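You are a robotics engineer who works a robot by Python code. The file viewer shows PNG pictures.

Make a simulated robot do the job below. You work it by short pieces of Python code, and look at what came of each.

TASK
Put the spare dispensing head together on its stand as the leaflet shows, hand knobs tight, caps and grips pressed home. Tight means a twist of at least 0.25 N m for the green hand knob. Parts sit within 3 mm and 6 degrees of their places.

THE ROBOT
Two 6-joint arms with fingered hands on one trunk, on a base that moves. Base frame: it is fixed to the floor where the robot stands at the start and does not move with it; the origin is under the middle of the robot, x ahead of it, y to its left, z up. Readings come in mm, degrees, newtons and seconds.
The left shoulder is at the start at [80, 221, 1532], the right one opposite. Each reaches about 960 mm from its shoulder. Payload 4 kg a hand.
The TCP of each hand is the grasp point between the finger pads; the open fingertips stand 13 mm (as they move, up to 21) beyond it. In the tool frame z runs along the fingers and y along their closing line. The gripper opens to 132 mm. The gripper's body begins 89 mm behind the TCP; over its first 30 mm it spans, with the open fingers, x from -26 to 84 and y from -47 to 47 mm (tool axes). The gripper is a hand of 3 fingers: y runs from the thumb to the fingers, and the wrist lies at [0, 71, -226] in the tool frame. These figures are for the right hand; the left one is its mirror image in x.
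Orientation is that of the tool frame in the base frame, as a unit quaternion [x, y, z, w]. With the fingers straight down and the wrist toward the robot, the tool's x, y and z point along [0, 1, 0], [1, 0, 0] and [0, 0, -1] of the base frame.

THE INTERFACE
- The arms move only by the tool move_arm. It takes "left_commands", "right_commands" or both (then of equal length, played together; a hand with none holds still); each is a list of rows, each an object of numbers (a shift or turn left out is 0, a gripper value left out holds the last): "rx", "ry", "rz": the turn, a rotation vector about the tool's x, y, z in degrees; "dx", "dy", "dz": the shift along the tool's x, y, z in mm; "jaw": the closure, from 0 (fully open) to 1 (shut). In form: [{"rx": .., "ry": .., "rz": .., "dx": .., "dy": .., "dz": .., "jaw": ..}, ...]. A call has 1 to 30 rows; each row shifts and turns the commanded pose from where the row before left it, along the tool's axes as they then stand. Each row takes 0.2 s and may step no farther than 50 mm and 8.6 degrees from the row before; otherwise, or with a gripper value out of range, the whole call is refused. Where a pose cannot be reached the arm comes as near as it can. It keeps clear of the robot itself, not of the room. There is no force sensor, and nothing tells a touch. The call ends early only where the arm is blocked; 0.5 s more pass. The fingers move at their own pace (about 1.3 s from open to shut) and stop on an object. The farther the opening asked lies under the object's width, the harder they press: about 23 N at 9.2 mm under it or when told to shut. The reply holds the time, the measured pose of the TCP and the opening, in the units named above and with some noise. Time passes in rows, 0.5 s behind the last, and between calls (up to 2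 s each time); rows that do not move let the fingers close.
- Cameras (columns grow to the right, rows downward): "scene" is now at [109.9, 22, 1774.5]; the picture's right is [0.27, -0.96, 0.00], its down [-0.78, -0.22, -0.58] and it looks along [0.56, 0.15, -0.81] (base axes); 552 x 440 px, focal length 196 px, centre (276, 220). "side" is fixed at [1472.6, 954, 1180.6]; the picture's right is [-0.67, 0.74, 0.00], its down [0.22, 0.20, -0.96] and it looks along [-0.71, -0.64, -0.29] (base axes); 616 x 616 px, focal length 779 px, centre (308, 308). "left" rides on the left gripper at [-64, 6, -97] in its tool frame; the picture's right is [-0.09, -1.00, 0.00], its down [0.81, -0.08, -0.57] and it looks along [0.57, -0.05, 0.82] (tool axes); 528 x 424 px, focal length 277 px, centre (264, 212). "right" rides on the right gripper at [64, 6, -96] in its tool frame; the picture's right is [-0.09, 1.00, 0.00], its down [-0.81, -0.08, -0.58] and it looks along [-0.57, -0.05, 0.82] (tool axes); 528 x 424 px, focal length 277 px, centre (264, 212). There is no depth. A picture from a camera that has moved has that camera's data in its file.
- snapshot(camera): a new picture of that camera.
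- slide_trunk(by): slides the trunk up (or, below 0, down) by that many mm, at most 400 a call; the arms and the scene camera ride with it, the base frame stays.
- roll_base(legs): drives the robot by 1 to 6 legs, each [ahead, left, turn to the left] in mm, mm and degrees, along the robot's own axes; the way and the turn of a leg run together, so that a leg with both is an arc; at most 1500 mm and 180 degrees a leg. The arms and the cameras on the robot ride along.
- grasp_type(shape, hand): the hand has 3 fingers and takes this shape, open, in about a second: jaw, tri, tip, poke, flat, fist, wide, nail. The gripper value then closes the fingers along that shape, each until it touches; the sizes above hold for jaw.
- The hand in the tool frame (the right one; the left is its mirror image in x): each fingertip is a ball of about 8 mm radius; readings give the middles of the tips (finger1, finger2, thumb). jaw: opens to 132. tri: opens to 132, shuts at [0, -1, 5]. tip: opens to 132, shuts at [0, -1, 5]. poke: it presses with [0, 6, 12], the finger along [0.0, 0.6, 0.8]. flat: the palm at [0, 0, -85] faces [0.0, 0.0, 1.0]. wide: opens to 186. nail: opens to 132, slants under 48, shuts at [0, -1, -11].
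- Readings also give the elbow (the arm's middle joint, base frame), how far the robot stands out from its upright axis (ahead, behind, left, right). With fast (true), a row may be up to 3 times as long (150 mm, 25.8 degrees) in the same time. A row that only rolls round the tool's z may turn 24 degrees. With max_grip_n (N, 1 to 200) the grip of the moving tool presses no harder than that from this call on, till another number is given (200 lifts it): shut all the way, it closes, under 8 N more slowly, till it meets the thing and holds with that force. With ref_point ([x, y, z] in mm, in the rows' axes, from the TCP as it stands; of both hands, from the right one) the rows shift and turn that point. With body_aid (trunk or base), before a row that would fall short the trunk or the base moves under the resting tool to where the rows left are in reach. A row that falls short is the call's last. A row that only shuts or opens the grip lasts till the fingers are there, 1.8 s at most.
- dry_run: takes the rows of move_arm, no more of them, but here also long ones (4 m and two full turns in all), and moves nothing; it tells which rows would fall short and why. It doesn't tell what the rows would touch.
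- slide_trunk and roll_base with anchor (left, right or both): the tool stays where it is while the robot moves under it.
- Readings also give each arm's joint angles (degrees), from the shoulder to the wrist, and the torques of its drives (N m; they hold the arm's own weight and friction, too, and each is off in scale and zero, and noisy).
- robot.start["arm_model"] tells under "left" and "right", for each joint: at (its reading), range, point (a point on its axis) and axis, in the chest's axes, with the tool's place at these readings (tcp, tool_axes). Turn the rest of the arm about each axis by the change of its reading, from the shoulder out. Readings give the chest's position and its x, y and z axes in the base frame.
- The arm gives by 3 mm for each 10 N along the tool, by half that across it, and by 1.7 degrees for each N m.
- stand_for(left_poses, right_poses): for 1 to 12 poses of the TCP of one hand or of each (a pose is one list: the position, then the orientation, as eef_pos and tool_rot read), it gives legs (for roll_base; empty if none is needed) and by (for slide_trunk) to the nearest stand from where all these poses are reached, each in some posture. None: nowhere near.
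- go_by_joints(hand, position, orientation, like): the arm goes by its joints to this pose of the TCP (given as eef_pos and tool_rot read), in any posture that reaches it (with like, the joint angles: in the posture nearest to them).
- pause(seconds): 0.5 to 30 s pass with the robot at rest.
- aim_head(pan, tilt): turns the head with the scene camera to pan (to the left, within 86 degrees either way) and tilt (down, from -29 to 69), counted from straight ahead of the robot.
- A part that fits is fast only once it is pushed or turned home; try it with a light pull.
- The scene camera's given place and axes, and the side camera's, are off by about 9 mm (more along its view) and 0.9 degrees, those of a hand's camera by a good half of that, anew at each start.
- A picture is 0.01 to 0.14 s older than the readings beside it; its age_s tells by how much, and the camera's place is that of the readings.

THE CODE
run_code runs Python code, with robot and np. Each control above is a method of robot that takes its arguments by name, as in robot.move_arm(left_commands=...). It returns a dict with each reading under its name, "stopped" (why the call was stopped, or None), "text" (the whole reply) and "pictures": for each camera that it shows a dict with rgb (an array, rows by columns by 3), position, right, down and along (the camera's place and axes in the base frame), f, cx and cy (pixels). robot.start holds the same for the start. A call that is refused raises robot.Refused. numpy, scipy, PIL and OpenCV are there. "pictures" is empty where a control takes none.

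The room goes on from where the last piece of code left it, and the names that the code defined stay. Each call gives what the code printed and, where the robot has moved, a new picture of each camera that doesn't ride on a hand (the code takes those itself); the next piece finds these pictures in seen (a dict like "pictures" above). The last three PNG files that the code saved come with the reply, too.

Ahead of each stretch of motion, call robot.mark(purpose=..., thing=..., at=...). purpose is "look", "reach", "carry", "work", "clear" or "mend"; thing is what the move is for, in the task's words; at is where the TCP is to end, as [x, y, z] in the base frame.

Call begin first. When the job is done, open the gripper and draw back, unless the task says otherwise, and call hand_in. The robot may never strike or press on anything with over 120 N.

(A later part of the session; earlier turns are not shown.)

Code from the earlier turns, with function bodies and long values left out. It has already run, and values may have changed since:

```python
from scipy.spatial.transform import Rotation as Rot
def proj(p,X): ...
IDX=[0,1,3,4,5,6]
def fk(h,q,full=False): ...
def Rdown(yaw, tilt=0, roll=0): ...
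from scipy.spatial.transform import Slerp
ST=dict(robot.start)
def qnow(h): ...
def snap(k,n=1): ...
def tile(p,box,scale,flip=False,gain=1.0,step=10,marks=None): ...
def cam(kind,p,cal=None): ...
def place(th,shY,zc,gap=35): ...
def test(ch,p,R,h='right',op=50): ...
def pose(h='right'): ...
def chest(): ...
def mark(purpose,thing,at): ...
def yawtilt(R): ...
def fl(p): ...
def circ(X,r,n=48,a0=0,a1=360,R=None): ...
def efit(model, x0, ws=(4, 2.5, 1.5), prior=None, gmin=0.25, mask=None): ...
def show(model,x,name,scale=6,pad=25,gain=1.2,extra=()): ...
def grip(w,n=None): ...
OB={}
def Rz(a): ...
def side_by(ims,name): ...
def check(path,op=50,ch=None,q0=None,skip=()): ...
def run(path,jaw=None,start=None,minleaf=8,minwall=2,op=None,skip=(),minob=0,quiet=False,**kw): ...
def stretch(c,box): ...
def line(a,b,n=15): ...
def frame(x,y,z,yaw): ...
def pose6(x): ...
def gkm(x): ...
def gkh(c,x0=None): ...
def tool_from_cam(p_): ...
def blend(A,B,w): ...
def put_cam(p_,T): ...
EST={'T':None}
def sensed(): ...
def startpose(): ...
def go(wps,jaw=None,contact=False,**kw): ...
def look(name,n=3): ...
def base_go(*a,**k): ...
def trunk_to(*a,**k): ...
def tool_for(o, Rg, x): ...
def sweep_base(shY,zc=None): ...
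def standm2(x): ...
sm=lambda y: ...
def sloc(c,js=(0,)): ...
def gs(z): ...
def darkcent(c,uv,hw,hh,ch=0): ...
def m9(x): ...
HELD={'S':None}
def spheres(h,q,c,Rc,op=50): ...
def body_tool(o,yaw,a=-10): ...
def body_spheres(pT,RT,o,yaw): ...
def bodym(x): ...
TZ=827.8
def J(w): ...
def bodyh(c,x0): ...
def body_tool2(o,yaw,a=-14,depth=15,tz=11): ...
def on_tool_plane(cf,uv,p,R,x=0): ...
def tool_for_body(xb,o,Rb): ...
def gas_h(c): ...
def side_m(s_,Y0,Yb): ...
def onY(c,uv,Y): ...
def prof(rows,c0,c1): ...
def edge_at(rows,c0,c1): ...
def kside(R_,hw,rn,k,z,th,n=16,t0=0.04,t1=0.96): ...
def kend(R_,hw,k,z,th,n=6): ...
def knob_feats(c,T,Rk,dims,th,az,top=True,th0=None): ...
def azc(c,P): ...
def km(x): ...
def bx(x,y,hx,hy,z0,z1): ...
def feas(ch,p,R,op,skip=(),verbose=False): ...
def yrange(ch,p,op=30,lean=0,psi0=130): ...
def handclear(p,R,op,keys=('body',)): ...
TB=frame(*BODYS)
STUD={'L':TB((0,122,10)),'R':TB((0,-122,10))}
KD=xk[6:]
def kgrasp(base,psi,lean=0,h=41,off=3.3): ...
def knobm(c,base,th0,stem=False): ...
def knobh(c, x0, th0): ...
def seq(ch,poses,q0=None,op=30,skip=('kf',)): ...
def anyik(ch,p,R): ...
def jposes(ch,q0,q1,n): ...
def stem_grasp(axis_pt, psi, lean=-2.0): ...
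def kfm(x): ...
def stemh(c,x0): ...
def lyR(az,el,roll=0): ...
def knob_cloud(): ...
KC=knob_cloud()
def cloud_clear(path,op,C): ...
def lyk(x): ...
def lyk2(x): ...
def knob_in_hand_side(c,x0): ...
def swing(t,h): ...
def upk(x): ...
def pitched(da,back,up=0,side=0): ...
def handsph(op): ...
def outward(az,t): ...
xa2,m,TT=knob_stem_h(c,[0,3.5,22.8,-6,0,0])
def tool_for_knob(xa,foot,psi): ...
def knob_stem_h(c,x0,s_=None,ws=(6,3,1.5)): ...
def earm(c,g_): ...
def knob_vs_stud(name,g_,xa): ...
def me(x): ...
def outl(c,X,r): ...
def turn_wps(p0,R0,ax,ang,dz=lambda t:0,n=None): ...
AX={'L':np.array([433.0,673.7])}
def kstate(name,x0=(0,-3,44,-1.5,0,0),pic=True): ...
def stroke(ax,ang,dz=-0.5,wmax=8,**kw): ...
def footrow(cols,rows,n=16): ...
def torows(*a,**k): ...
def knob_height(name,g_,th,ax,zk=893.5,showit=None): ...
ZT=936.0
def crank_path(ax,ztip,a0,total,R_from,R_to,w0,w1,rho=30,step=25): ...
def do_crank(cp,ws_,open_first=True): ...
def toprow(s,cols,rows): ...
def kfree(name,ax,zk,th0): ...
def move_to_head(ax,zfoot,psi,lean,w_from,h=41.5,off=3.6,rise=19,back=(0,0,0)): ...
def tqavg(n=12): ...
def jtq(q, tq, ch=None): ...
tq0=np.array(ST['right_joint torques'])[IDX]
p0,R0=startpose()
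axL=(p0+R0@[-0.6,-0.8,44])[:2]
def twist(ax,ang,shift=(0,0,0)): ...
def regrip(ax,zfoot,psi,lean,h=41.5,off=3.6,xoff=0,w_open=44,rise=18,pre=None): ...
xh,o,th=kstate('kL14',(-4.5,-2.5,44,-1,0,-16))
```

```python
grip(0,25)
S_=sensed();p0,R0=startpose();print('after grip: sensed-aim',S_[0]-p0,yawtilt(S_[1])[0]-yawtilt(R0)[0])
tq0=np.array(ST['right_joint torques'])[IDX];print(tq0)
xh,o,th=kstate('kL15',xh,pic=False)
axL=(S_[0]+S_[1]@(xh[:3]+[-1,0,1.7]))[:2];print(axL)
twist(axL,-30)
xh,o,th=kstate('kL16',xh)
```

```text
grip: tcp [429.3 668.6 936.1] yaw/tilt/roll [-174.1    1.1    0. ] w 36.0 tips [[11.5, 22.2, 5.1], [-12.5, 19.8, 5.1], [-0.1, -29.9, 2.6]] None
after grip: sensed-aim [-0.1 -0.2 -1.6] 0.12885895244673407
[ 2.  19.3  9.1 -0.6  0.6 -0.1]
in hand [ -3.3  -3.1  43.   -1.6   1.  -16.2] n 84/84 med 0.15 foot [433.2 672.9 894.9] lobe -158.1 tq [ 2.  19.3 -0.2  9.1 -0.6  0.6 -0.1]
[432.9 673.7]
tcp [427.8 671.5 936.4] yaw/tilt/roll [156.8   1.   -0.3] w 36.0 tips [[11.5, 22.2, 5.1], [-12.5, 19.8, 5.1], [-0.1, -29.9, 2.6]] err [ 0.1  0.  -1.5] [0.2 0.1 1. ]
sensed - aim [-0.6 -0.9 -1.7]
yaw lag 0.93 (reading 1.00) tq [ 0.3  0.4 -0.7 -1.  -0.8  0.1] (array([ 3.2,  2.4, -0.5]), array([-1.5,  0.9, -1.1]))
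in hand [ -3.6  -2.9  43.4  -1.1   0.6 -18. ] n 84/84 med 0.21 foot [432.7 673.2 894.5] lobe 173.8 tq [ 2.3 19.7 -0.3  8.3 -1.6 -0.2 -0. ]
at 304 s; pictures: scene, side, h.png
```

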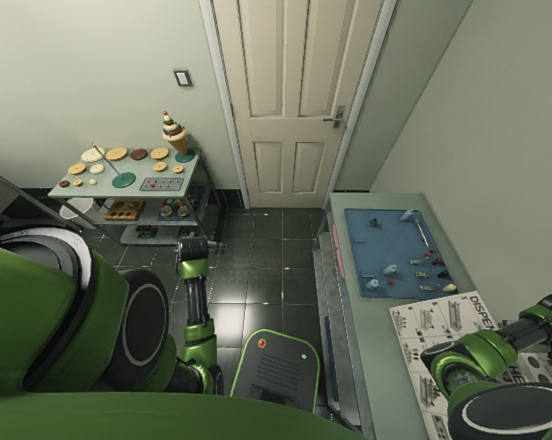

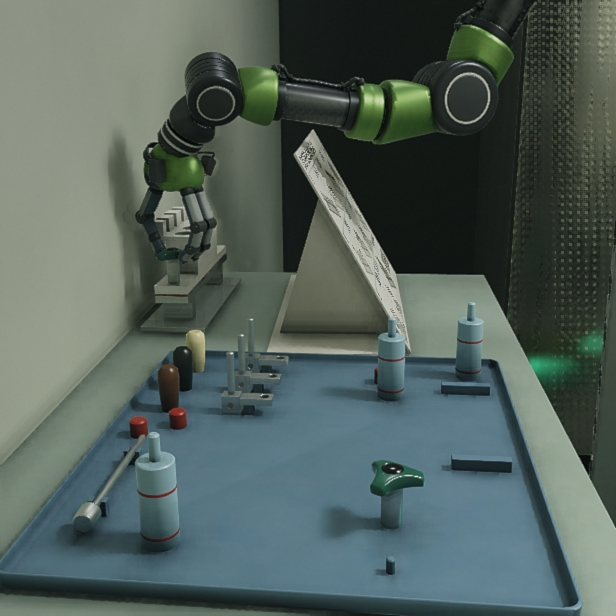

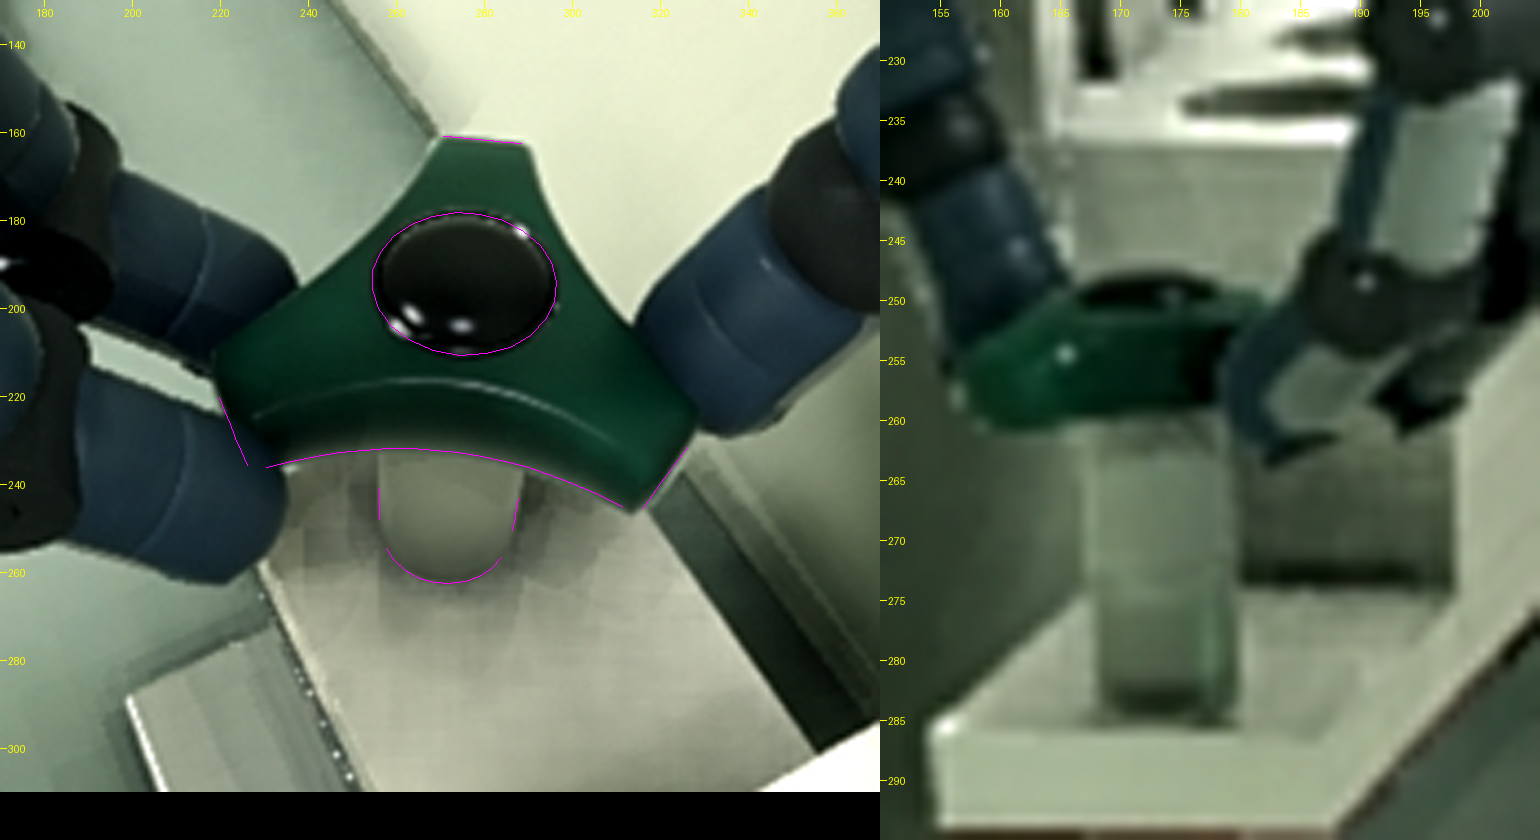

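```python
q=qnow('right');p,R,pts,axs=fk('right',q,True);Jm=np.array([np.r_[np.cross(a,(p-b)/1000),a] for a,b in zip(axs,pts)]);Rc=chest()[1]
Jw=Jm@np.kron(np.eye(2),Rc.T);print(Jw.round(3))
dt=np.array([1.8,1.2,1.1,-1.1,-0.65,-0.1]);sig=np.array([0.7,1.0,0.7,0.2,0.2,0.08])
# wrench that the hand puts on the knob; tipping moments kept small by a prior
A_=np.vstack([Jw/sig[:,None],np.diag([1/10,1/10,1/10,1/0.15,1/0.15,1/5])]);b_=np.r_[dt/sig,np.zeros(6)]
w,res,_,_=np.linalg.lstsq(A_,b_,rcond=None);print(w.round(2),np.sqrt(np.diag(np.linalg.inv(A_.T@A_))).round(2),(Jw@w-dt).round(2))
```

```text
[[ 0.2 -0.6 -0.  -0.  -0.  -1. ]
 [ 0.5  0.2  0.6  0.3 -0.9 -0. ]
 [ 0.2  0.1  0.4  0.3 -0.9 -0. ]
 [-0.1  0.2 -0.1  0.9  0.3  0.2]
 [ 0.2  0.1  0.1  0.2 -0.8  0.5]
 [ 0.   0.1  0.   0.6 -0.3 -0.8]]
[-1.9 -3.7  4.7 -0.  -0.  -0.4] [1.3 0.8 1.6 0.1 0.1 0.1] [ 0.4 -0.1  0.1  0.1  0.  -0. ]
at 304 s; pictures: none, as the robot has not moved
```

```python
twist(axL,-8)
xh,o,th=kstate('kL17',xh,pic=False)
OB['kL']=[('c',433,674,26,925,943),('c',433,674,9,890,943)]
p0,R0=startpose();mark('clear','green hand knob',p0+[0,0,50])
grip(48)
EST['T']=None
# check the trip to the second knob
ch0=chest();K2=np.array([131.8,1184.9,TZ]);p2_,R2_=stem_grasp(K2+[0,0,14.5],178.4)
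for shY in(640,680,720):
    for zc in(1472,1520):print(shY,zc,test(place(75,shY,zc,42),p2_,R2_,op=48))
for shY in(400,430,460):
    for zc in(1490,1520,1550):
        ch=place(75,shY,zc,42);print('R',shY,zc,'stem',yrange(ch,np.r_[STUD['R'][:2],891+19],12,0,150),'head',yrange(ch,np.r_[STUD['R'][:2],937],33,-4,130))
```

```text
tcp [428.  672.8 935.8] yaw/tilt/roll [148.8   0.7  -0.8] w 36.0 tips [[11.5, 22.2, 5.1], [-12.5, 19.8, 5.1], [0.5, -28.8, 3.0]] err [ 0.5  0.6 -2.1] [-0.1  0.3  0.9]
sensed - aim [ 0.2 -0.6 -1.6]
yaw lag 0.91 (reading 0.95) tq [ 0.1  0.9 -1.2 -0.9 -0.5  0.3] (array([ 6.9,  4.2, -2.9]), array([-1.8,  1.2, -1.4]))
in hand [ -3.7  -2.7  43.4  -1.1   0.4 -19. ] n 84/84 med 0.20 foot [432.5 673.4 894.5] lobe 166.8 tq [ 2.1 20.1 -0.2  7.9 -1.5  0.1  0.2]
grip: tcp [426.9 671.3 938.3] yaw/tilt/roll [147.9   0.9  -0.8] w 47.9 tips [[11.3, 31.6, 5.8], [-12.6, 31.9, 5.4], [-0.2, -33.1, 3.7]] None
640 1472 (array([  6.1,  39.5,  34.1, -39.8, -65.3, -95. ]), 32.106567653476006, (np.float64(309.02280033898603), np.float64(269.0500747555463)))
640 1520 None
680 1472 (array([   7.5,   29.1,   52.3,  -37.6,  -70.5, -101.4]), 44.53350707282475, (np.float64(309.02432701508764), np.float64(256.35162500945296)))
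680 1520 (array([  7.5,  34. ,  35.2, -41.1, -61.1, -93. ]), 33.20289698836676, (np.float64(309.0227498642359), np.float64(284.43241522172247)))
720 1472 (array([   9.2,   21.5,   64.3,  -36.5,  -73. , -105.6]), 42.010002242453126, (np.float64(309.0219022258069), np.float64(252.87588374323093)))
720 1520 (array([  9.2,  24.1,  51.9, -38.8, -65.3, -99.2]), 49.74809710255023, (np.float64(309.032903816929), np.float64(276.52292708438654)))
R 400 1490 stem [(150, 'l'), (150, 'l')] head [(56, 'w'), (174, 'j')]
R 400 1520 stem [(66, 'w'), (176, 'x')] head [(56, 'w'), (174, 'j')]
R 400 1550 stem [(80, 'x'), (176, 'j')] head [(58, 'w'), (174, 'j')]
R 430 1490 stem [(150, 'l'), (150, 'l')] head [(54, 'w'), (170, 'j')]
R 430 1520 stem [(66, 'w'), (172, 'j')] head [(56, 'w'), (172, 'x')]
R 430 1550 stem [(76, 'x'), (172, 'j')] head [(56, 'w'), (172, 'j')]
R 460 1490 stem [(150, 'l'), (150, 'l')] head [(54, 'w'), (168, 'j')]
R 460 1520 stem [(64, 'w'), (170, 'x')] head [(54, 'w'), (168, 'j')]
R 460 1550 stem [(74, 'x'), (170, 'j')] head [(56, 'w'), (168, 'j')]
at 307 s; pictures: scene, side
```

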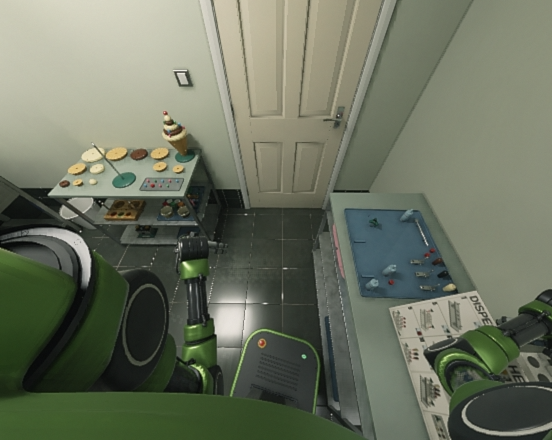

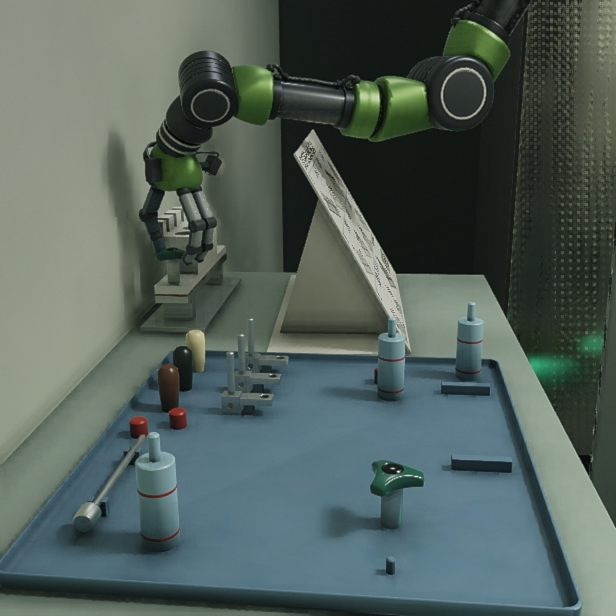

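```python
trunk_to(1528)
mark('reach','green hand knob',p2_)
sw=sweep_base(702);print(sw);assert sw.min()>12
base_go(702)
p0,R0=startpose();pHv=p2_+R2_[:,1]*5+[0,0,56]
wps=[((300,1040,985),Rdown(165)),(pHv,R2_)]
go(wps,rad=100,op=48)
c=look('k2h',4)
m=knobm(c,K2,58.4);x=efit(m,[*K2,58.4],ws=(5,2.5,1.5),prior=[50,50,0.3,50],gmin=0.15);print(x,efit.info)
show(m,x,'h.png',scale=4,pad=50)
```

```text
trunk 1527.2 None tcp [426.7 671.8 993. ] yaw/tilt/roll [147.9   0.9  -0.8] w 48.2 tips [[11.3, 31.6, 5.8], [-12.6, 31.9, 5.4], [-0.2, -33.1, 3.7]]
[18.8 76.7 30.2]
base [-371.8  684.6   75.1] None tcp [433.1 857.2 992.9] yaw/tilt/roll [147.6   0.9  -0.8] w 48.2 tips [[11.3, 31.6, 5.8], [-12.6, 31.9, 5.4], [-0.2, -33.1, 3.7]]
{'n': 14, 'err': 0.0, 'margin': 37, 'wall': 23, 'leaf': 87, 'q': array([   8.,   24.,   61.,  -37.,  -73., -104.]), 'near': {}}
tcp [ 129.1 1187.7  901.9] yaw/tilt/roll [178.3  -1.9  -0.3] w 48.2 tips [[11.3, 31.6, 5.8], [-12.6, 31.9, 5.4], [-0.2, -33.1, 3.7]] err [-0.2  2.7 -1.1] [-0.3 -0.1 -0. ]
sensed - aim [-0.9  2.5 -1. ]
[ 132.2 1183.8  827.9   58.1] n 61/62 med 0.33
at 314 s; pictures: scene, side, h.png
```

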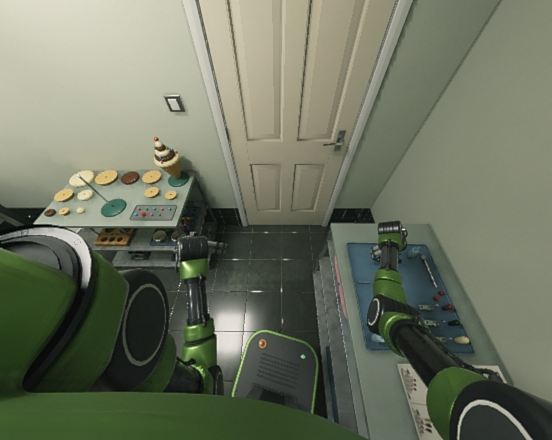

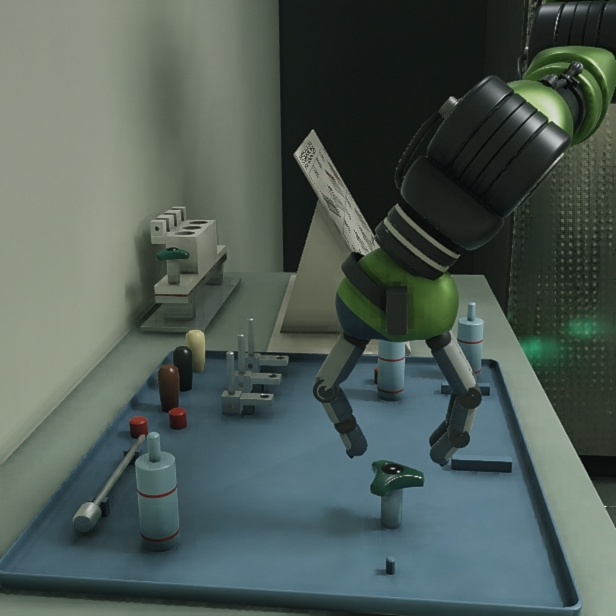

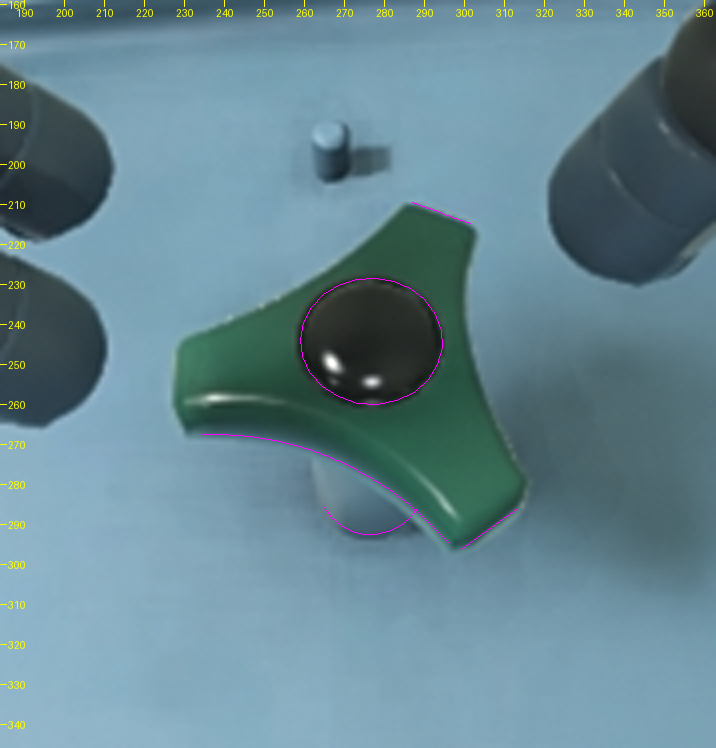

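```python
K2=np.array([132.1,1184.0,TZ]);pS,RS=stem_grasp(K2+[0,0,13.5],178.1)
go([(pS+RS[:,1]*5+[0,0,34],RS),(pS+RS[:,1]*4+[0,0,9],RS),(pS,RS)],vmax=18,acc=9,vend=4,rad=6,op=48,skip=('k2',),jaw=lambda n:[J(48)]*(n-1)+[J(28)])
c=look('k2g',4);xa,m,TT=knob_stem_h(c,[0,2.3,18,2,0,0]);print(xa,efit.info,TT(xa)[0])
assert abs(xa[0])<2.5 and abs(xa[1]-2.3)<2.5
grip(7.5,7)
OB.pop('k2');OB['peg2']=[('c',132,1184,4,820,838)];p0,R0=startpose()
HELD['S']=np.array([(0,2,10,9),(0,2,-8,9),(0,2,-24,9)]+[(18*np.sin(a),2+18*np.cos(a),-23,7.5) for a in np.radians([0,120,240])],float)
mark('carry','green hand knob',STUD['R']+[0,0,25])
go([(p0+[0,0,30],R0)],vmax=16,acc=8,op=12,minob=-2,skip=('peg2',))
c=look('k2l',4);xa2,m,TT=knob_stem_h(c,xa+[0,1,0,-3,0,0]);print(xa2,efit.info)
tile(fl(c),(150,60,400,300),3.5,gain=1.3,step=20,marks=[proj(fl(c),P) for _,P in m(xa2)]).save('h.png')
```

```text
{'n': 6, 'err': 0.0, 'margin': 42, 'wall': 309, 'leaf': 281, 'q': array([  9.,  28.,  44., -40., -63., -96.]), 'near': {'floor': 4.3}}
tcp [ 136.2 1184.4  845.2] yaw/tilt/roll [178.4  -2.    0.3] w 30.4 tips [[12.2, 24.4, 4.3], [-12.2, 23.0, 4.9], [0.8, -21.9, 4.0]] err [ 1.6  0.4 -0.6] [ 0.3 -0.   0.2]
sensed - aim [ 1.3  0.5 -0.9]
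[ 3.   2.  16.8  3.9  1.5  2.6] n 74/74 med 0.26 [ 132.7 1181.4  828.6]
Traceback (most recent call last):
  File "code179", line 5, in <module>
    assert abs(xa[0])<2.5 and abs(xa[1]-2.3)<2.5
           ^^^^^^^^^^^^^^^^^^^^^^^^^^^^^^^^^^^^^
AssertionError
at 316 s; pictures: scene, side
```

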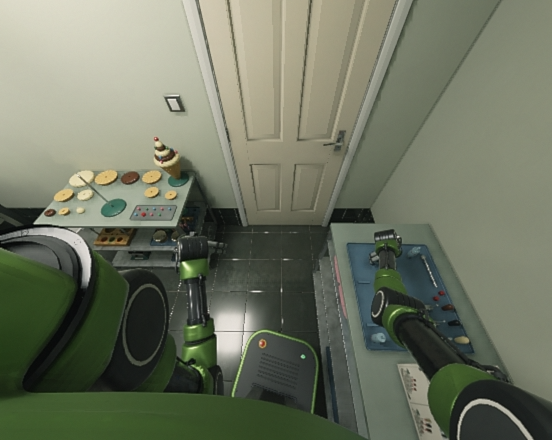

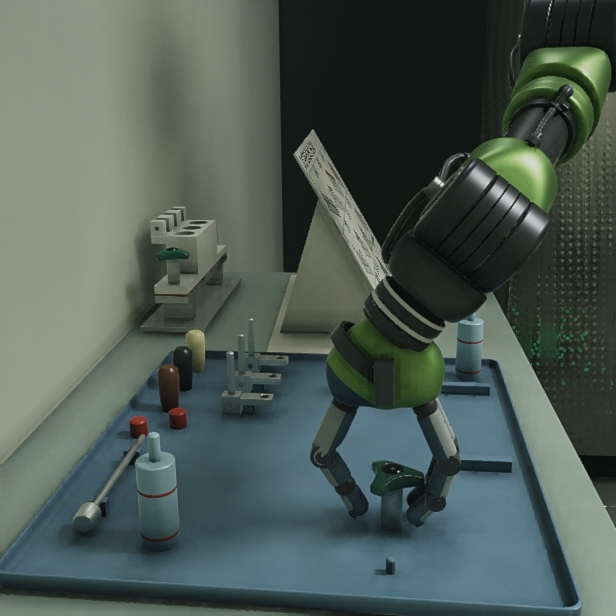

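```python
def mk_(x):
    F=knob_feats(c,frame(x[0],x[1],TZ,0),np.eye(3),KD,x[2],azc(c,K2),th0=58.1);return F[:-4]+F[-1:]
x=efit(mk_,[132,1184,58.1],ws=(5,2.5,1.5),gmin=0.1);p,R=c['tool'];print(x,efit.info,R.T@(np.r_[x[:2],TZ+13.5]-p))
tile(fl(c),(150,60,400,300),3.5,gain=1.3,step=20,marks=[proj(fl(c),P) for _,P in m(xa)]).save('h.png')
```

```text
[ 131.3 1183.4   58.8] n 52/52 med 0.27 [1.  3.9 4.1]
at 316 s; pictures: h.png
```

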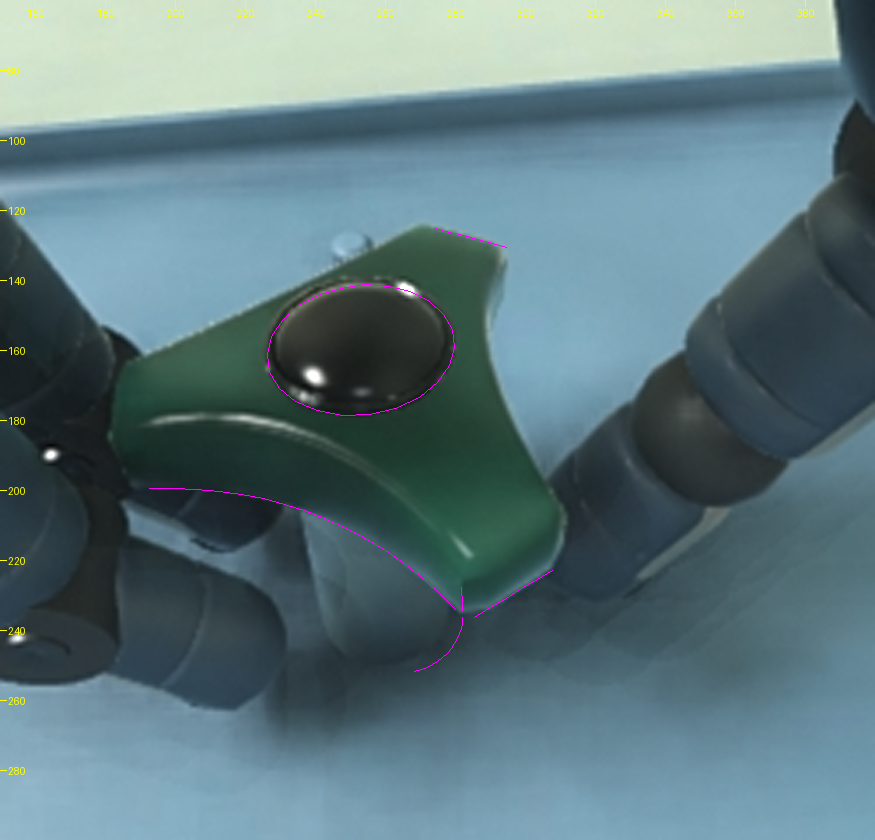

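```python
p0,R0=startpose()
go([(p0+R0@[0.7,1.5,0],R0)],jaw=J(21),op=25,skip=('k2',),quiet=True)
grip(7.5,7)
OB.pop('k2');OB['peg2']=[('c',132,1184,4,820,838)];p0,R0=startpose()
HELD['S']=np.array([(0,2,10,9),(0,2,-8,9),(0,2,-24,9)]+[(18*np.sin(a),2+18*np.cos(a),-23,7.5) for a in np.radians([0,120,240])],float)
mark('carry','green hand knob',STUD['R']+[0,0,25])
go([(p0+[0,0,30],R0)],vmax=16,acc=8,op=12,minob=-2,skip=('peg2',))
c=look('k2l',4);xa2,m,TT=knob_stem_h(c,[0,2.8,17.6,-1,0,0]);print(xa2,efit.info)
tile(fl(c),(150,60,400,300),3.5,gain=1.3,step=20,marks=[proj(fl(c),P) for _,P in m(xa2)]).save('h.png')
```

```text
tcp [ 133.7 1181.7  845.2] yaw/tilt/roll [178.4  -2.    0.3] w 21.6 tips [[11.7, 17.8, 5.7], [-12.1, 16.9, 5.1], [0.3, -18.3, 4.7]] err [-0.1 -1.9 -0.2] [ 0.1 -0.   0.1]
sensed - aim [ 0.2 -0.8  0.1]
grip: tcp [ 134.2 1181.7  845.2] yaw/tilt/roll [178.2  -1.8   0.3] w 10.8 tips [[11.7, 13.6, 4.4], [-11.4, 12.2, 5.2], [-0.2, -12.5, 3.2]] None
{'n': 4, 'err': 0.0, 'margin': 45, 'wall': 319, 'leaf': 279, 'q': array([   9.,   25.,   54.,  -38.,  -68., -101.]), 'near': {'floor': 3.9}}
tcp [ 132.8 1181.4  875.3] yaw/tilt/roll [178.4  -2.1   0.3] w 10.1 tips [[11.7, 11.1, 3.6], [-11.4, 12.2, 5.2], [-0.2, -12.5, 3.2]] err [-1.1 -1.7 -0.1] [-0.   0.1  0.1]
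sensed - aim [-1.1 -1.8 -0.1]
[ 0.   3.6 18.4 -3.3 -1.5  2.1] n 74/74 med 0.24
at 319 s; pictures: scene, side, h.png
```

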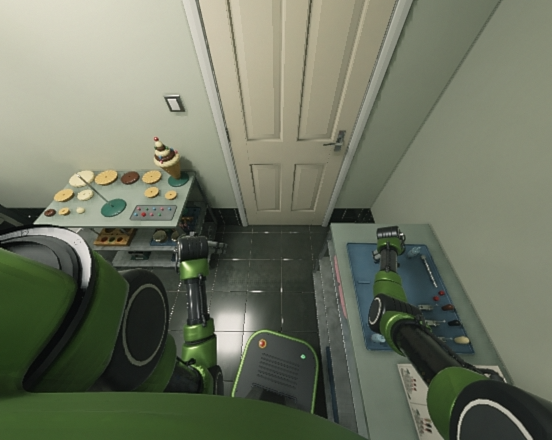

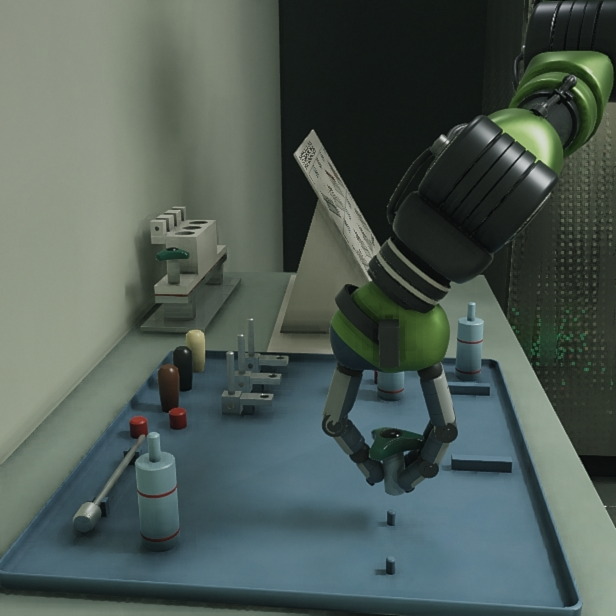

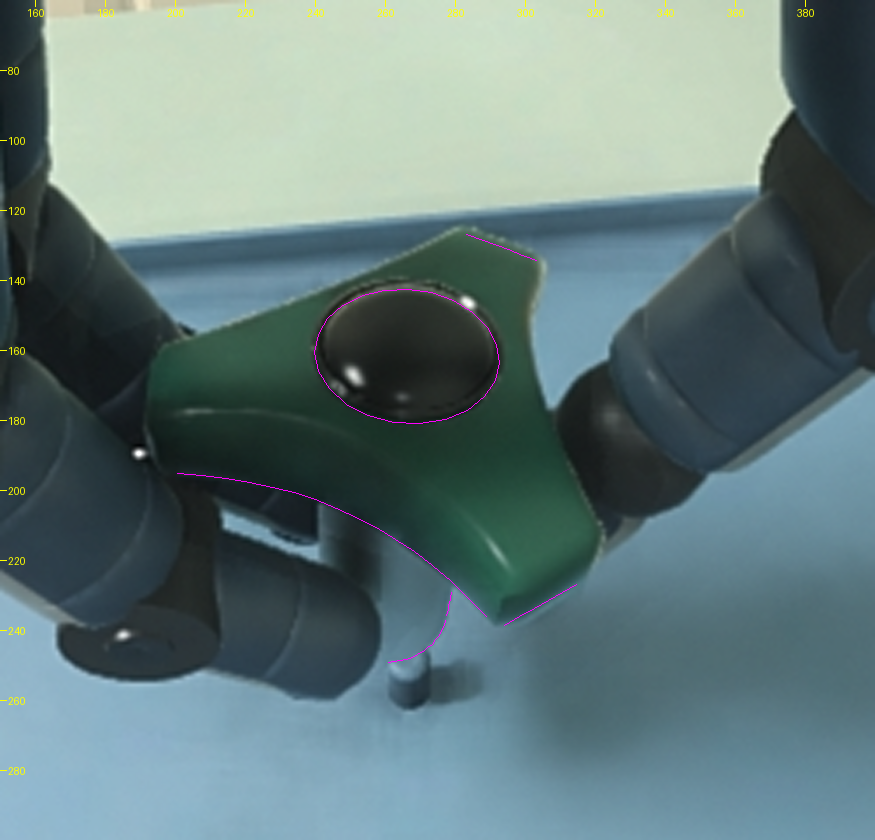

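```python
p0,R0=startpose();pE,RE=tool_for_knob(xa2,(420,722,986),166)
wps=[(p0+[25,-25,75],R0),((360,960,1004),Rdown(172)),(pE,RE)]
go(wps,rad=110,op=12,acc=11)
assert ST['right_width']>8.6
sw=sweep_base(425);print(sw);assert sw.min()>12
base_go(425)
c=look('k2s',4);xa3,m,TT=knob_stem_h(c,xa2);o,Rk=TT(xa3);print(xa3,efit.info,o,Rk[:,2]*57.3,chest()[0])
cf=fl(c);s_=cam('side',snap('side',6));box=(180,170,260,280)
side_by([tile(cf,(150,100,420,424),2.7,gain=1.3,step=20,marks=[proj(cf,P) for _,P in m(xa3)]+[proj(cf,TB(circ((0,-122,28),3,16)))]),tile(stretch(s_,box),box,8)],'h.png')
```

```text
{'n': 18, 'err': 0.0, 'margin': 10, 'wall': 28, 'leaf': 78, 'q': array([  70.,   16.,   88.,  -14.,  -63., -162.]), 'near': {}}
tcp [ 422.3  719.1 1002.2] yaw/tilt/roll [167.9   2.8  -2.3] w 10.5 tips [[11.7, 11.1, 3.6], [-11.4, 12.2, 5.2], [-0.2, -12.5, 3.2]] err [-0.3 -2.9 -2.3] [-0.2  0.1 -0.2]
sensed - aim [-0.1 -3.1 -2.5]
[29.  76.  28.9]
base [-375.1  410.5   74.9] None tcp [ 416.7  442.  1003.5] yaw/tilt/roll [168.1   2.9  -2.4] w 11.4 tips [[11.9, 13.3, 4.4], [-12.7, 13.0, 5.6], [-0.7, -12.9, 3.2]]
[ 1.6  4.3 16.2 -3.6 -1.2  1.2] n 74/74 med 0.18 [412.6 441.3 986.6] [ 0.4  0.5 57.3] [-374.5  410.5 1526.9]
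at 327 s; pictures: scene, side, h.png
```

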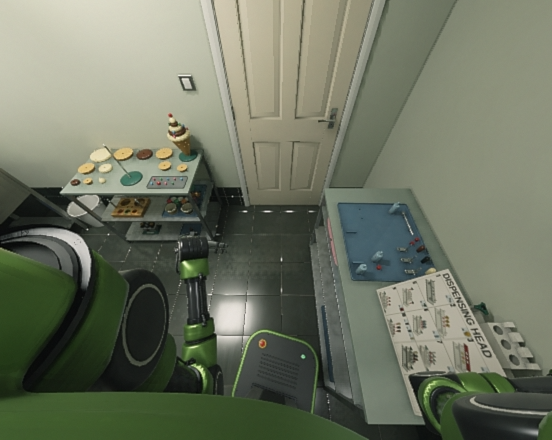

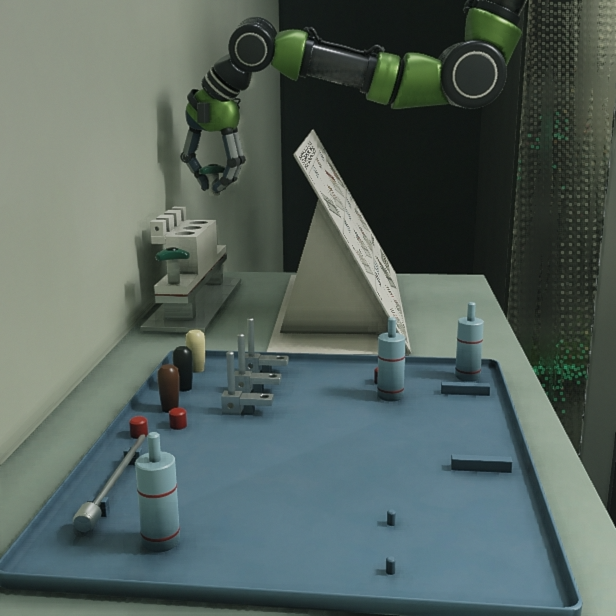

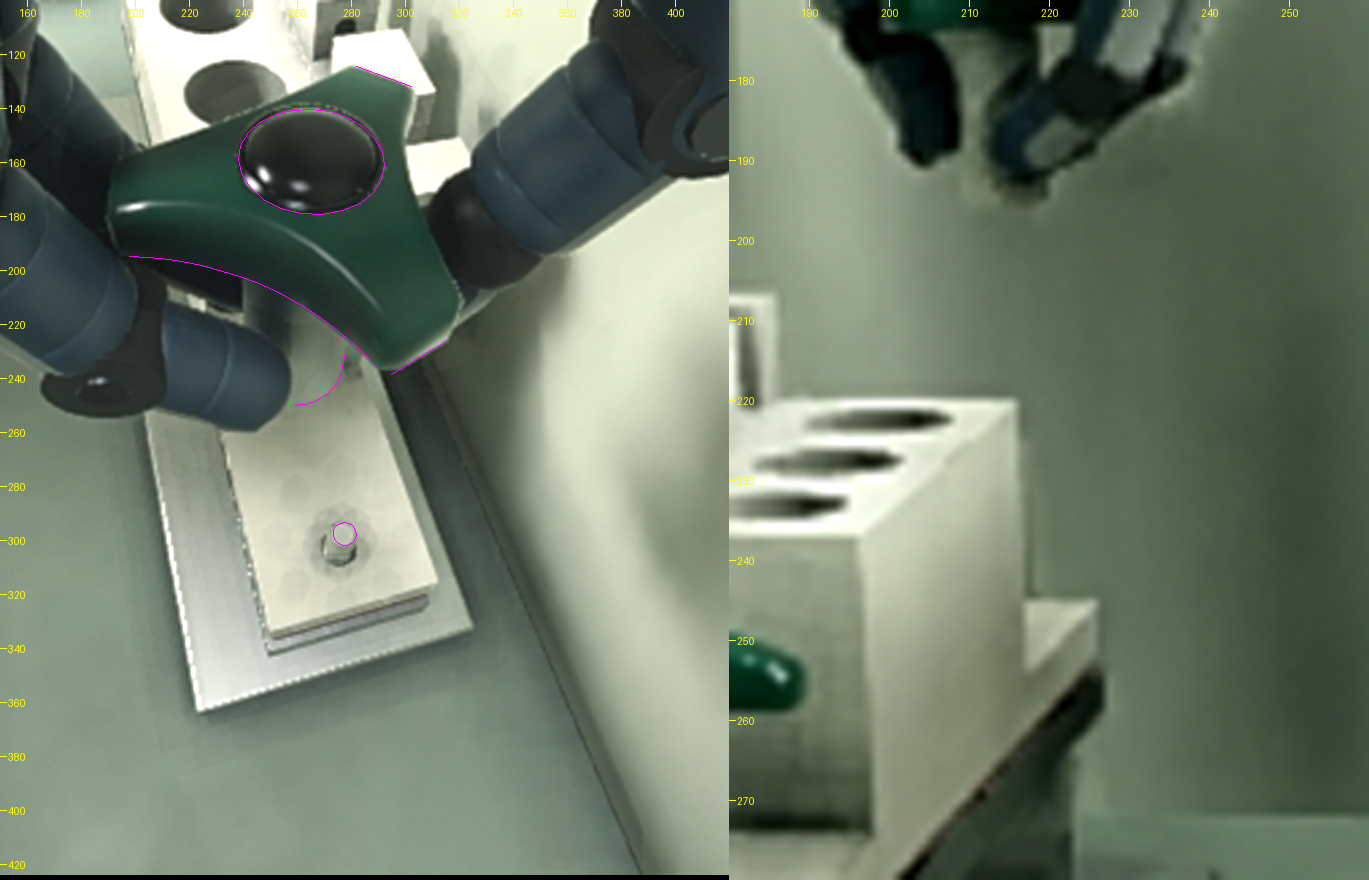

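```python
def earR(c,stud=False):
    def m(x):
        T=frame(x[0],x[1],891+x[2],x[3])
        M=[(c,T(line((-21,-16,0),(22,-16,0),24))),(c,T(line((24,-14,0),(24,14 if not stud else 35,0),20))),(c,T(line((-24,-14,0),(-24,4 if not stud else 35,0),20)))]
        if stud:M.append((c,circ((x[4],x[5],906.5+x[2]),3,16)))
        return M
    return m
me=earR(c,True);xe=efit(me,[426.9,430.4,0,-1.5,426.9,430.4],ws=(3,2,1.5),prior=[50,50,0.2,2,50,50],gmin=0.05);print(xe,efit.info)
a=tile(stretch(cf,(225,260,325,350)),(225,260,325,350),8,marks=[proj(cf,P) for _,P in me(xe)])
dstud=xe[4:6]-xe[:2];print(dstud)
xaU=np.r_[0.4,4.3,18.3,xa3[3:]]
p1,R1=tool_for_knob(xaU,(xe[4],xe[5],917),168)
go([(p1+[0,0,25],R1),(p1,R1)],vmax=24,acc=9,vend=5,rad=14,op=12,skip=('stand',),minob=1)
c=look('kR1',5);cf=fl(c);xa4,m,TT=knob_stem_h(c,xa3,ws=(3,2,1.5));o,Rk=TT(xa4);print('in hand',xa4,efit.info,'foot',o,'tilt',Rk[:2,2]*57.3)
me=earR(c);xe2=efit(me,[*xe[:2],0,-1.5],ws=(4,2.5,1.5),prior=[50,50,0.2,2],gmin=0.05);print(xe2,efit.info,'stud',xe2[:2]+dstud)
box=(190,180,350,320)
side_by([a,tile(stretch(cf,box),box,5.2,step=20,marks=[proj(cf,P) for _,P in m(xa4)+me(xe2)])],'h.png')
```

```text
[427.1 431.1   0.1  -1.3 426.4 430.3] n 80/80 med 0.11
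[-0.7 -0.8]
{'n': 6, 'err': 0.0, 'margin': 8, 'wall': 17, 'leaf': 28, 'q': array([  72.,   17.,   76.,  -13.,  -51., -163.]), 'near': {}}
tcp [429.6 429.7 934.5] yaw/tilt/roll [169.    3.3  -1.9] w 11.9 tips [[11.9, 13.3, 4.4], [-11.8, 11.9, 5.1], [-0.7, -12.9, 3.2]] err [-0.  -0.8 -1. ] [-0.   0.  -0.3]
sensed - aim [ 0.1  0.1 -0.6]
in hand [ 1.3  4.2 15.9 -3.5 -2.   1.5] n 73/74 med 0.18 foot [426.2 429.6 919. ] tilt [-0.2 -0.8]
[427.  431.2  -0.1  -1.2] n 64/64 med 0.14 stud [426.3 430.4]
at 329 s; pictures: scene, side, h.png
```

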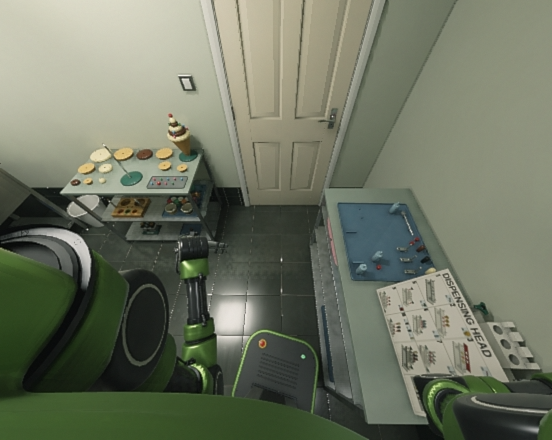

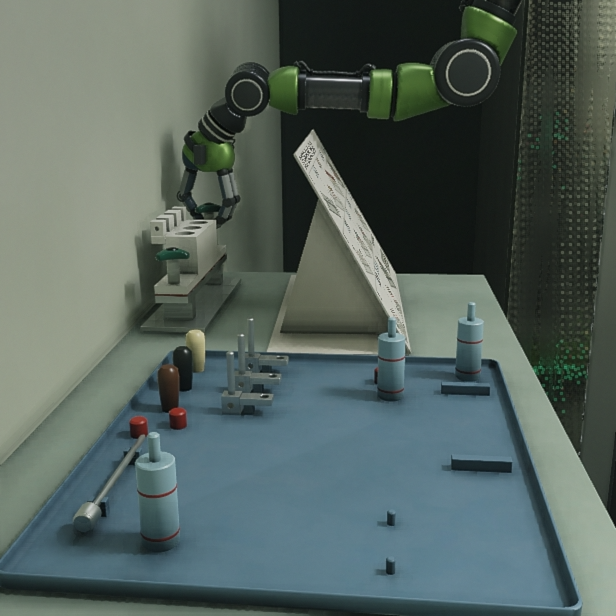

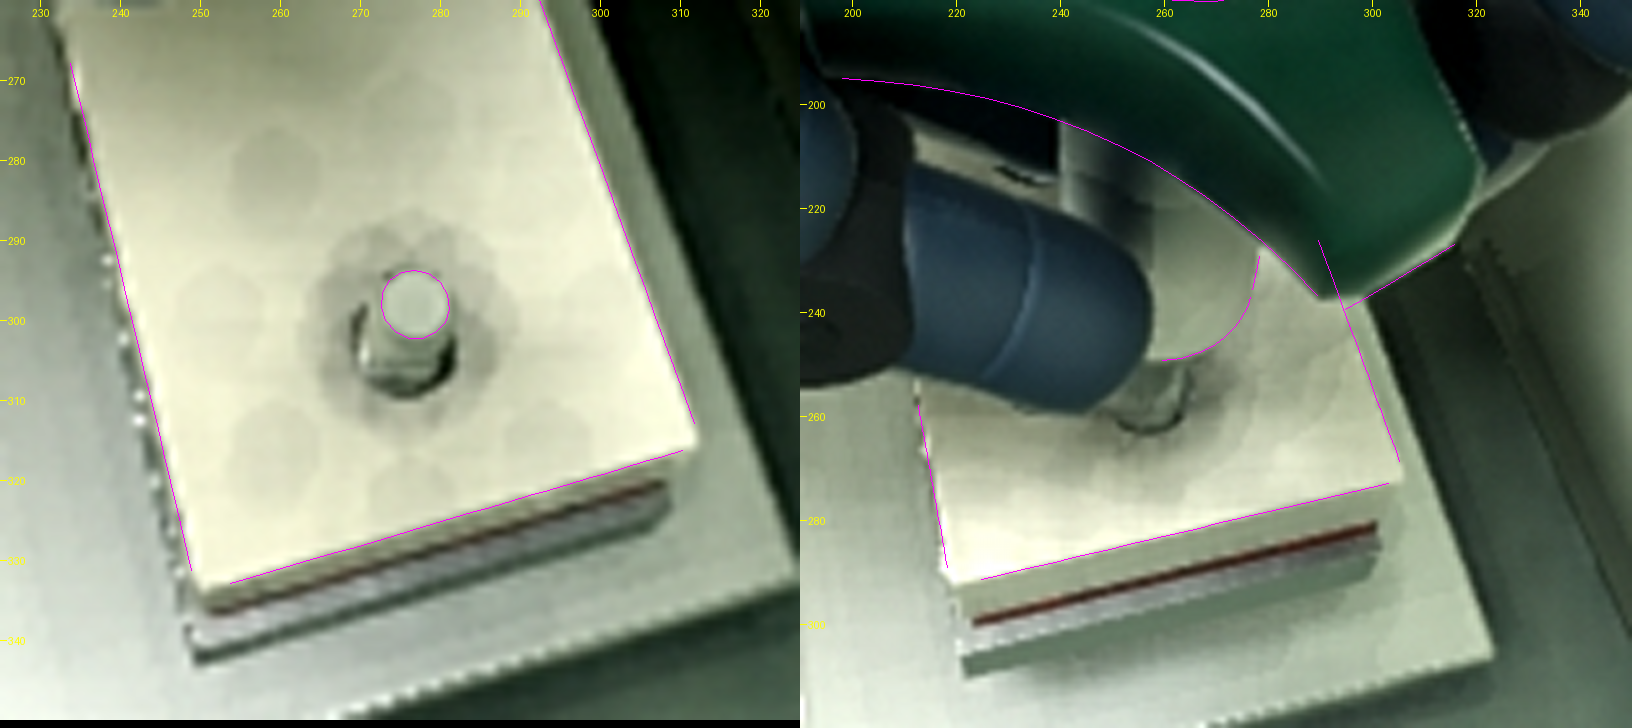

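```python
p0,R0=startpose()
go([(p0+[0.1,0.3,-5],R0),(p0+[0.1,0.3,-17.5],R0)],vmax=6,acc=5,vend=3,rad=2,op=12,skip=('stand',),minob=0,minleaf=0)
c=look('kR2',4);xa5,m,TT=knob_stem_h(c,xa4,ws=(4,2,1.5));o,Rk=TT(xa5);print('in hand',xa5,efit.info,'foot',o,'tilt',Rk[:2,2]*57.3)
assert abs(xa5[2]-xa4[2])<1.6 and go.sensed[0][2]-go.last[0][2]<2
p0,R0=startpose();HELD['S']=None;axR_=(p0+R0@(xa5[:3]+[-0.7,0,1.3]))[:2];print(axR_)
wps=turn_wps(p0,R0,axR_,-30,lambda t:-np.interp(t,[0,0.3,1],[0,5.5,7]))
print([round(handclear(p,R,12)[0],1) for p,R in wps])
mark('work','green hand knob',wps[-1][0])
go(wps,rad=3,wmax=6,acc=8,op=12,skip=('stand',),minob=1,minleaf=0)
c=look('kR3',4);cf=fl(c);xa6,m,TT=knob_stem_h(c,xa5,ws=(4,2,1.5));o,Rk=TT(xa6);print('in hand',xa6,efit.info,'foot',o,'tilt',Rk[:2,2]*57.3,'lobe',np.degrees(np.arctan2(Rk[1,0],Rk[0,0])))
box=(170,110,370,320);tile(stretch(cf,box),box,4,step=20,marks=[proj(cf,P) for _,P in m(xa6)]).save('h.png')
```

```text
{'n': 4, 'err': 0.0, 'margin': 10, 'wall': 17, 'leaf': 16, 'q': array([  72.,   17.,   72.,  -14.,  -48., -161.]), 'near': {'body': 10.1}}
tcp [429.1 430.3 917.1] yaw/tilt/roll [169.    3.3  -1.9] w 11.0 tips [[12.3, 11.4, 3.8], [-12.2, 10.3, 4.0], [0.4, -10.7, 2.3]] err [-0.7 -0.6 -0.6] [-0.  -0.  -0.1]
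sensed - aim [ 0.1 -0.6  0.4]
in hand [ 1.8  5.1 16.5 -5.5 -1.7  1.9] n 74/74 med 0.16 foot [425.5 429.2 901.1] tilt [ 1.8 -0.9]
[425.7 429.8]
[np.float64(11.9), np.float64(9.9), np.float64(9.4), np.float64(7.3), np.float64(2.6)]
{'n': 10, 'err': 0.0, 'margin': 13, 'wall': 17, 'leaf': 14, 'q': array([  68.,   22.,   64.,  -37.,  -60., -121.]), 'near': {'body': 2.6}}
tcp [428.8 428.3 912.3] yaw/tilt/roll [139.    2.2  -3. ] w 11.1 tips [[12.3, 11.4, 3.8], [-12.2, 10.3, 4.0], [0.4, -10.7, 2.3]] err [-0.8 -0.   1.4] [ 0.2 -0.4  0. ]
sensed - aim [0.4 0.3 2. ]
in hand [ 0.9  4.8 17.1 -3.7 -1.1  1. ] n 74/74 med 0.19 foot [426.3 430.1 894.7] tilt [-0.1 -0.1] lobe 137.95977719824756
at 332 s; pictures: scene, side, h.png
```

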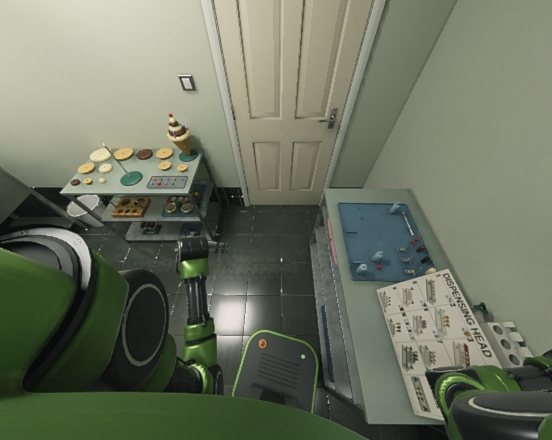

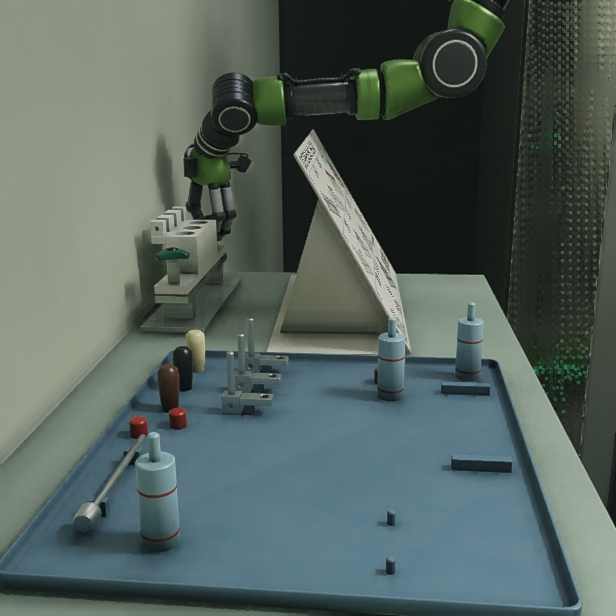

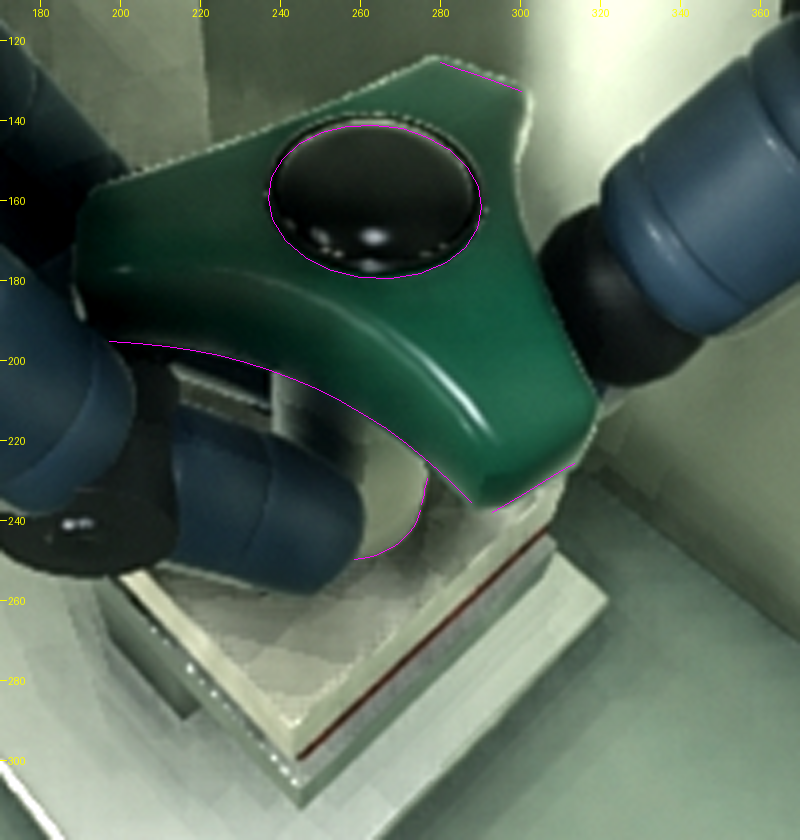

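```python
AX['R']=np.array([426.3,430.2]);footR=np.r_[AX['R'],895.0];C0=KC@Rz(138).T+footR
p0,R0=startpose();RC=Rdown(160)
def thumb_at(ax,ang,r,z,R,w):t=np.radians(ang);return np.r_[ax[0]+r*np.cos(t),ax[1]+r*np.sin(t),z]-R@np.array([0,-(w/2+8.8),4.0]),R
sl=Slerp([0,1],Rot.from_matrix(np.array([R0,RC])));Rm=lambda t:sl(t).as_matrix()
def about(t,dy,dz):R=Rm(t);return np.r_[AX['R'],p0[2]+dz]+R@np.array([0,dy,0]),R
print(R0.T@(np.r_[AX['R'],p0[2]]-p0))
pre=[(p0,R0),about(0.3,-3,1.5),about(0.65,-2,3),about(1,1,6),about(1,4,14),about(1,4,22),thumb_at(AX['R'],335,28,ZT,RC,48)];pw=[19,24,34,44,48,48,48]
for (p,R),w,wprev in zip(pre,pw,[11]+pw):print(p.round(1),w,[ (cloud_clear([(p,R)],u,C0)[0],round(handclear(p,R,u)[0],1),round(handclear(p,R,u)[1])) for u in(wprev,w)])
cp,ws_=crank_path(AX['R'],ZT-0.7,335,335+720,RC,RC,48,58,step=29)
print(len(cp),check(pre+cp,58,skip=('stand',)));print([round(handclear(p,R,58)[0]) for p,R in cp[:15]],[round(handclear(p,R,58)[1]) for p,R in cp[:15]])
```

```text
[ 1.   3.8 -0.2]
[429.8 428.5 912.1] 19 [(np.float64(-2.1), np.float64(2.6), 27), (np.float64(0.8), np.float64(2.0), 25)]
[428.8 428.5 913.7] 24 [(np.float64(2.2), np.float64(8.7), 23), (np.float64(4.0), np.float64(8.9), 22)]
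[428.1 429.3 915.1] 34 [(np.float64(4.8), np.float64(13.4), 19), (np.float64(9.2), np.float64(13.3), 16)]
[425.4 430.5 918.1] 44 [(np.float64(7.4), np.float64(16.9), 16), (np.float64(10.0), np.float64(16.9), 13)]
[422.5 431.6 926.1] 48 [(np.float64(5.5), np.float64(23.3), 16), (np.float64(6.7), np.float64(23.5), 15)]
[422.5 431.6 934.1] 48 [(np.float64(3.8), np.float64(23.5), 15), (np.float64(3.8), np.float64(23.5), 15)]
[420.9 429.6 940. ] 48 [(np.float64(4.7), np.float64(26.1), 17), (np.float64(4.7), np.float64(26.1), 17)]
38 {'n': 45, 'err': 0.0, 'margin': 17, 'wall': 11, 'leaf': 20, 'q': array([  70.,   18.,   75.,  -18.,  -58., -151.]), 'near': {'body': 2.5}}
[34, 40, 41, 39, 38, 39, 31, 20, 16, 18, 12, 13, 25, 39, 40] [19, 29, 46, 63, 72, 76, 72, 62, 48, 33, 22, 16, 18, 26, 39]
at 332 s; pictures: none, as the robot has not moved
```

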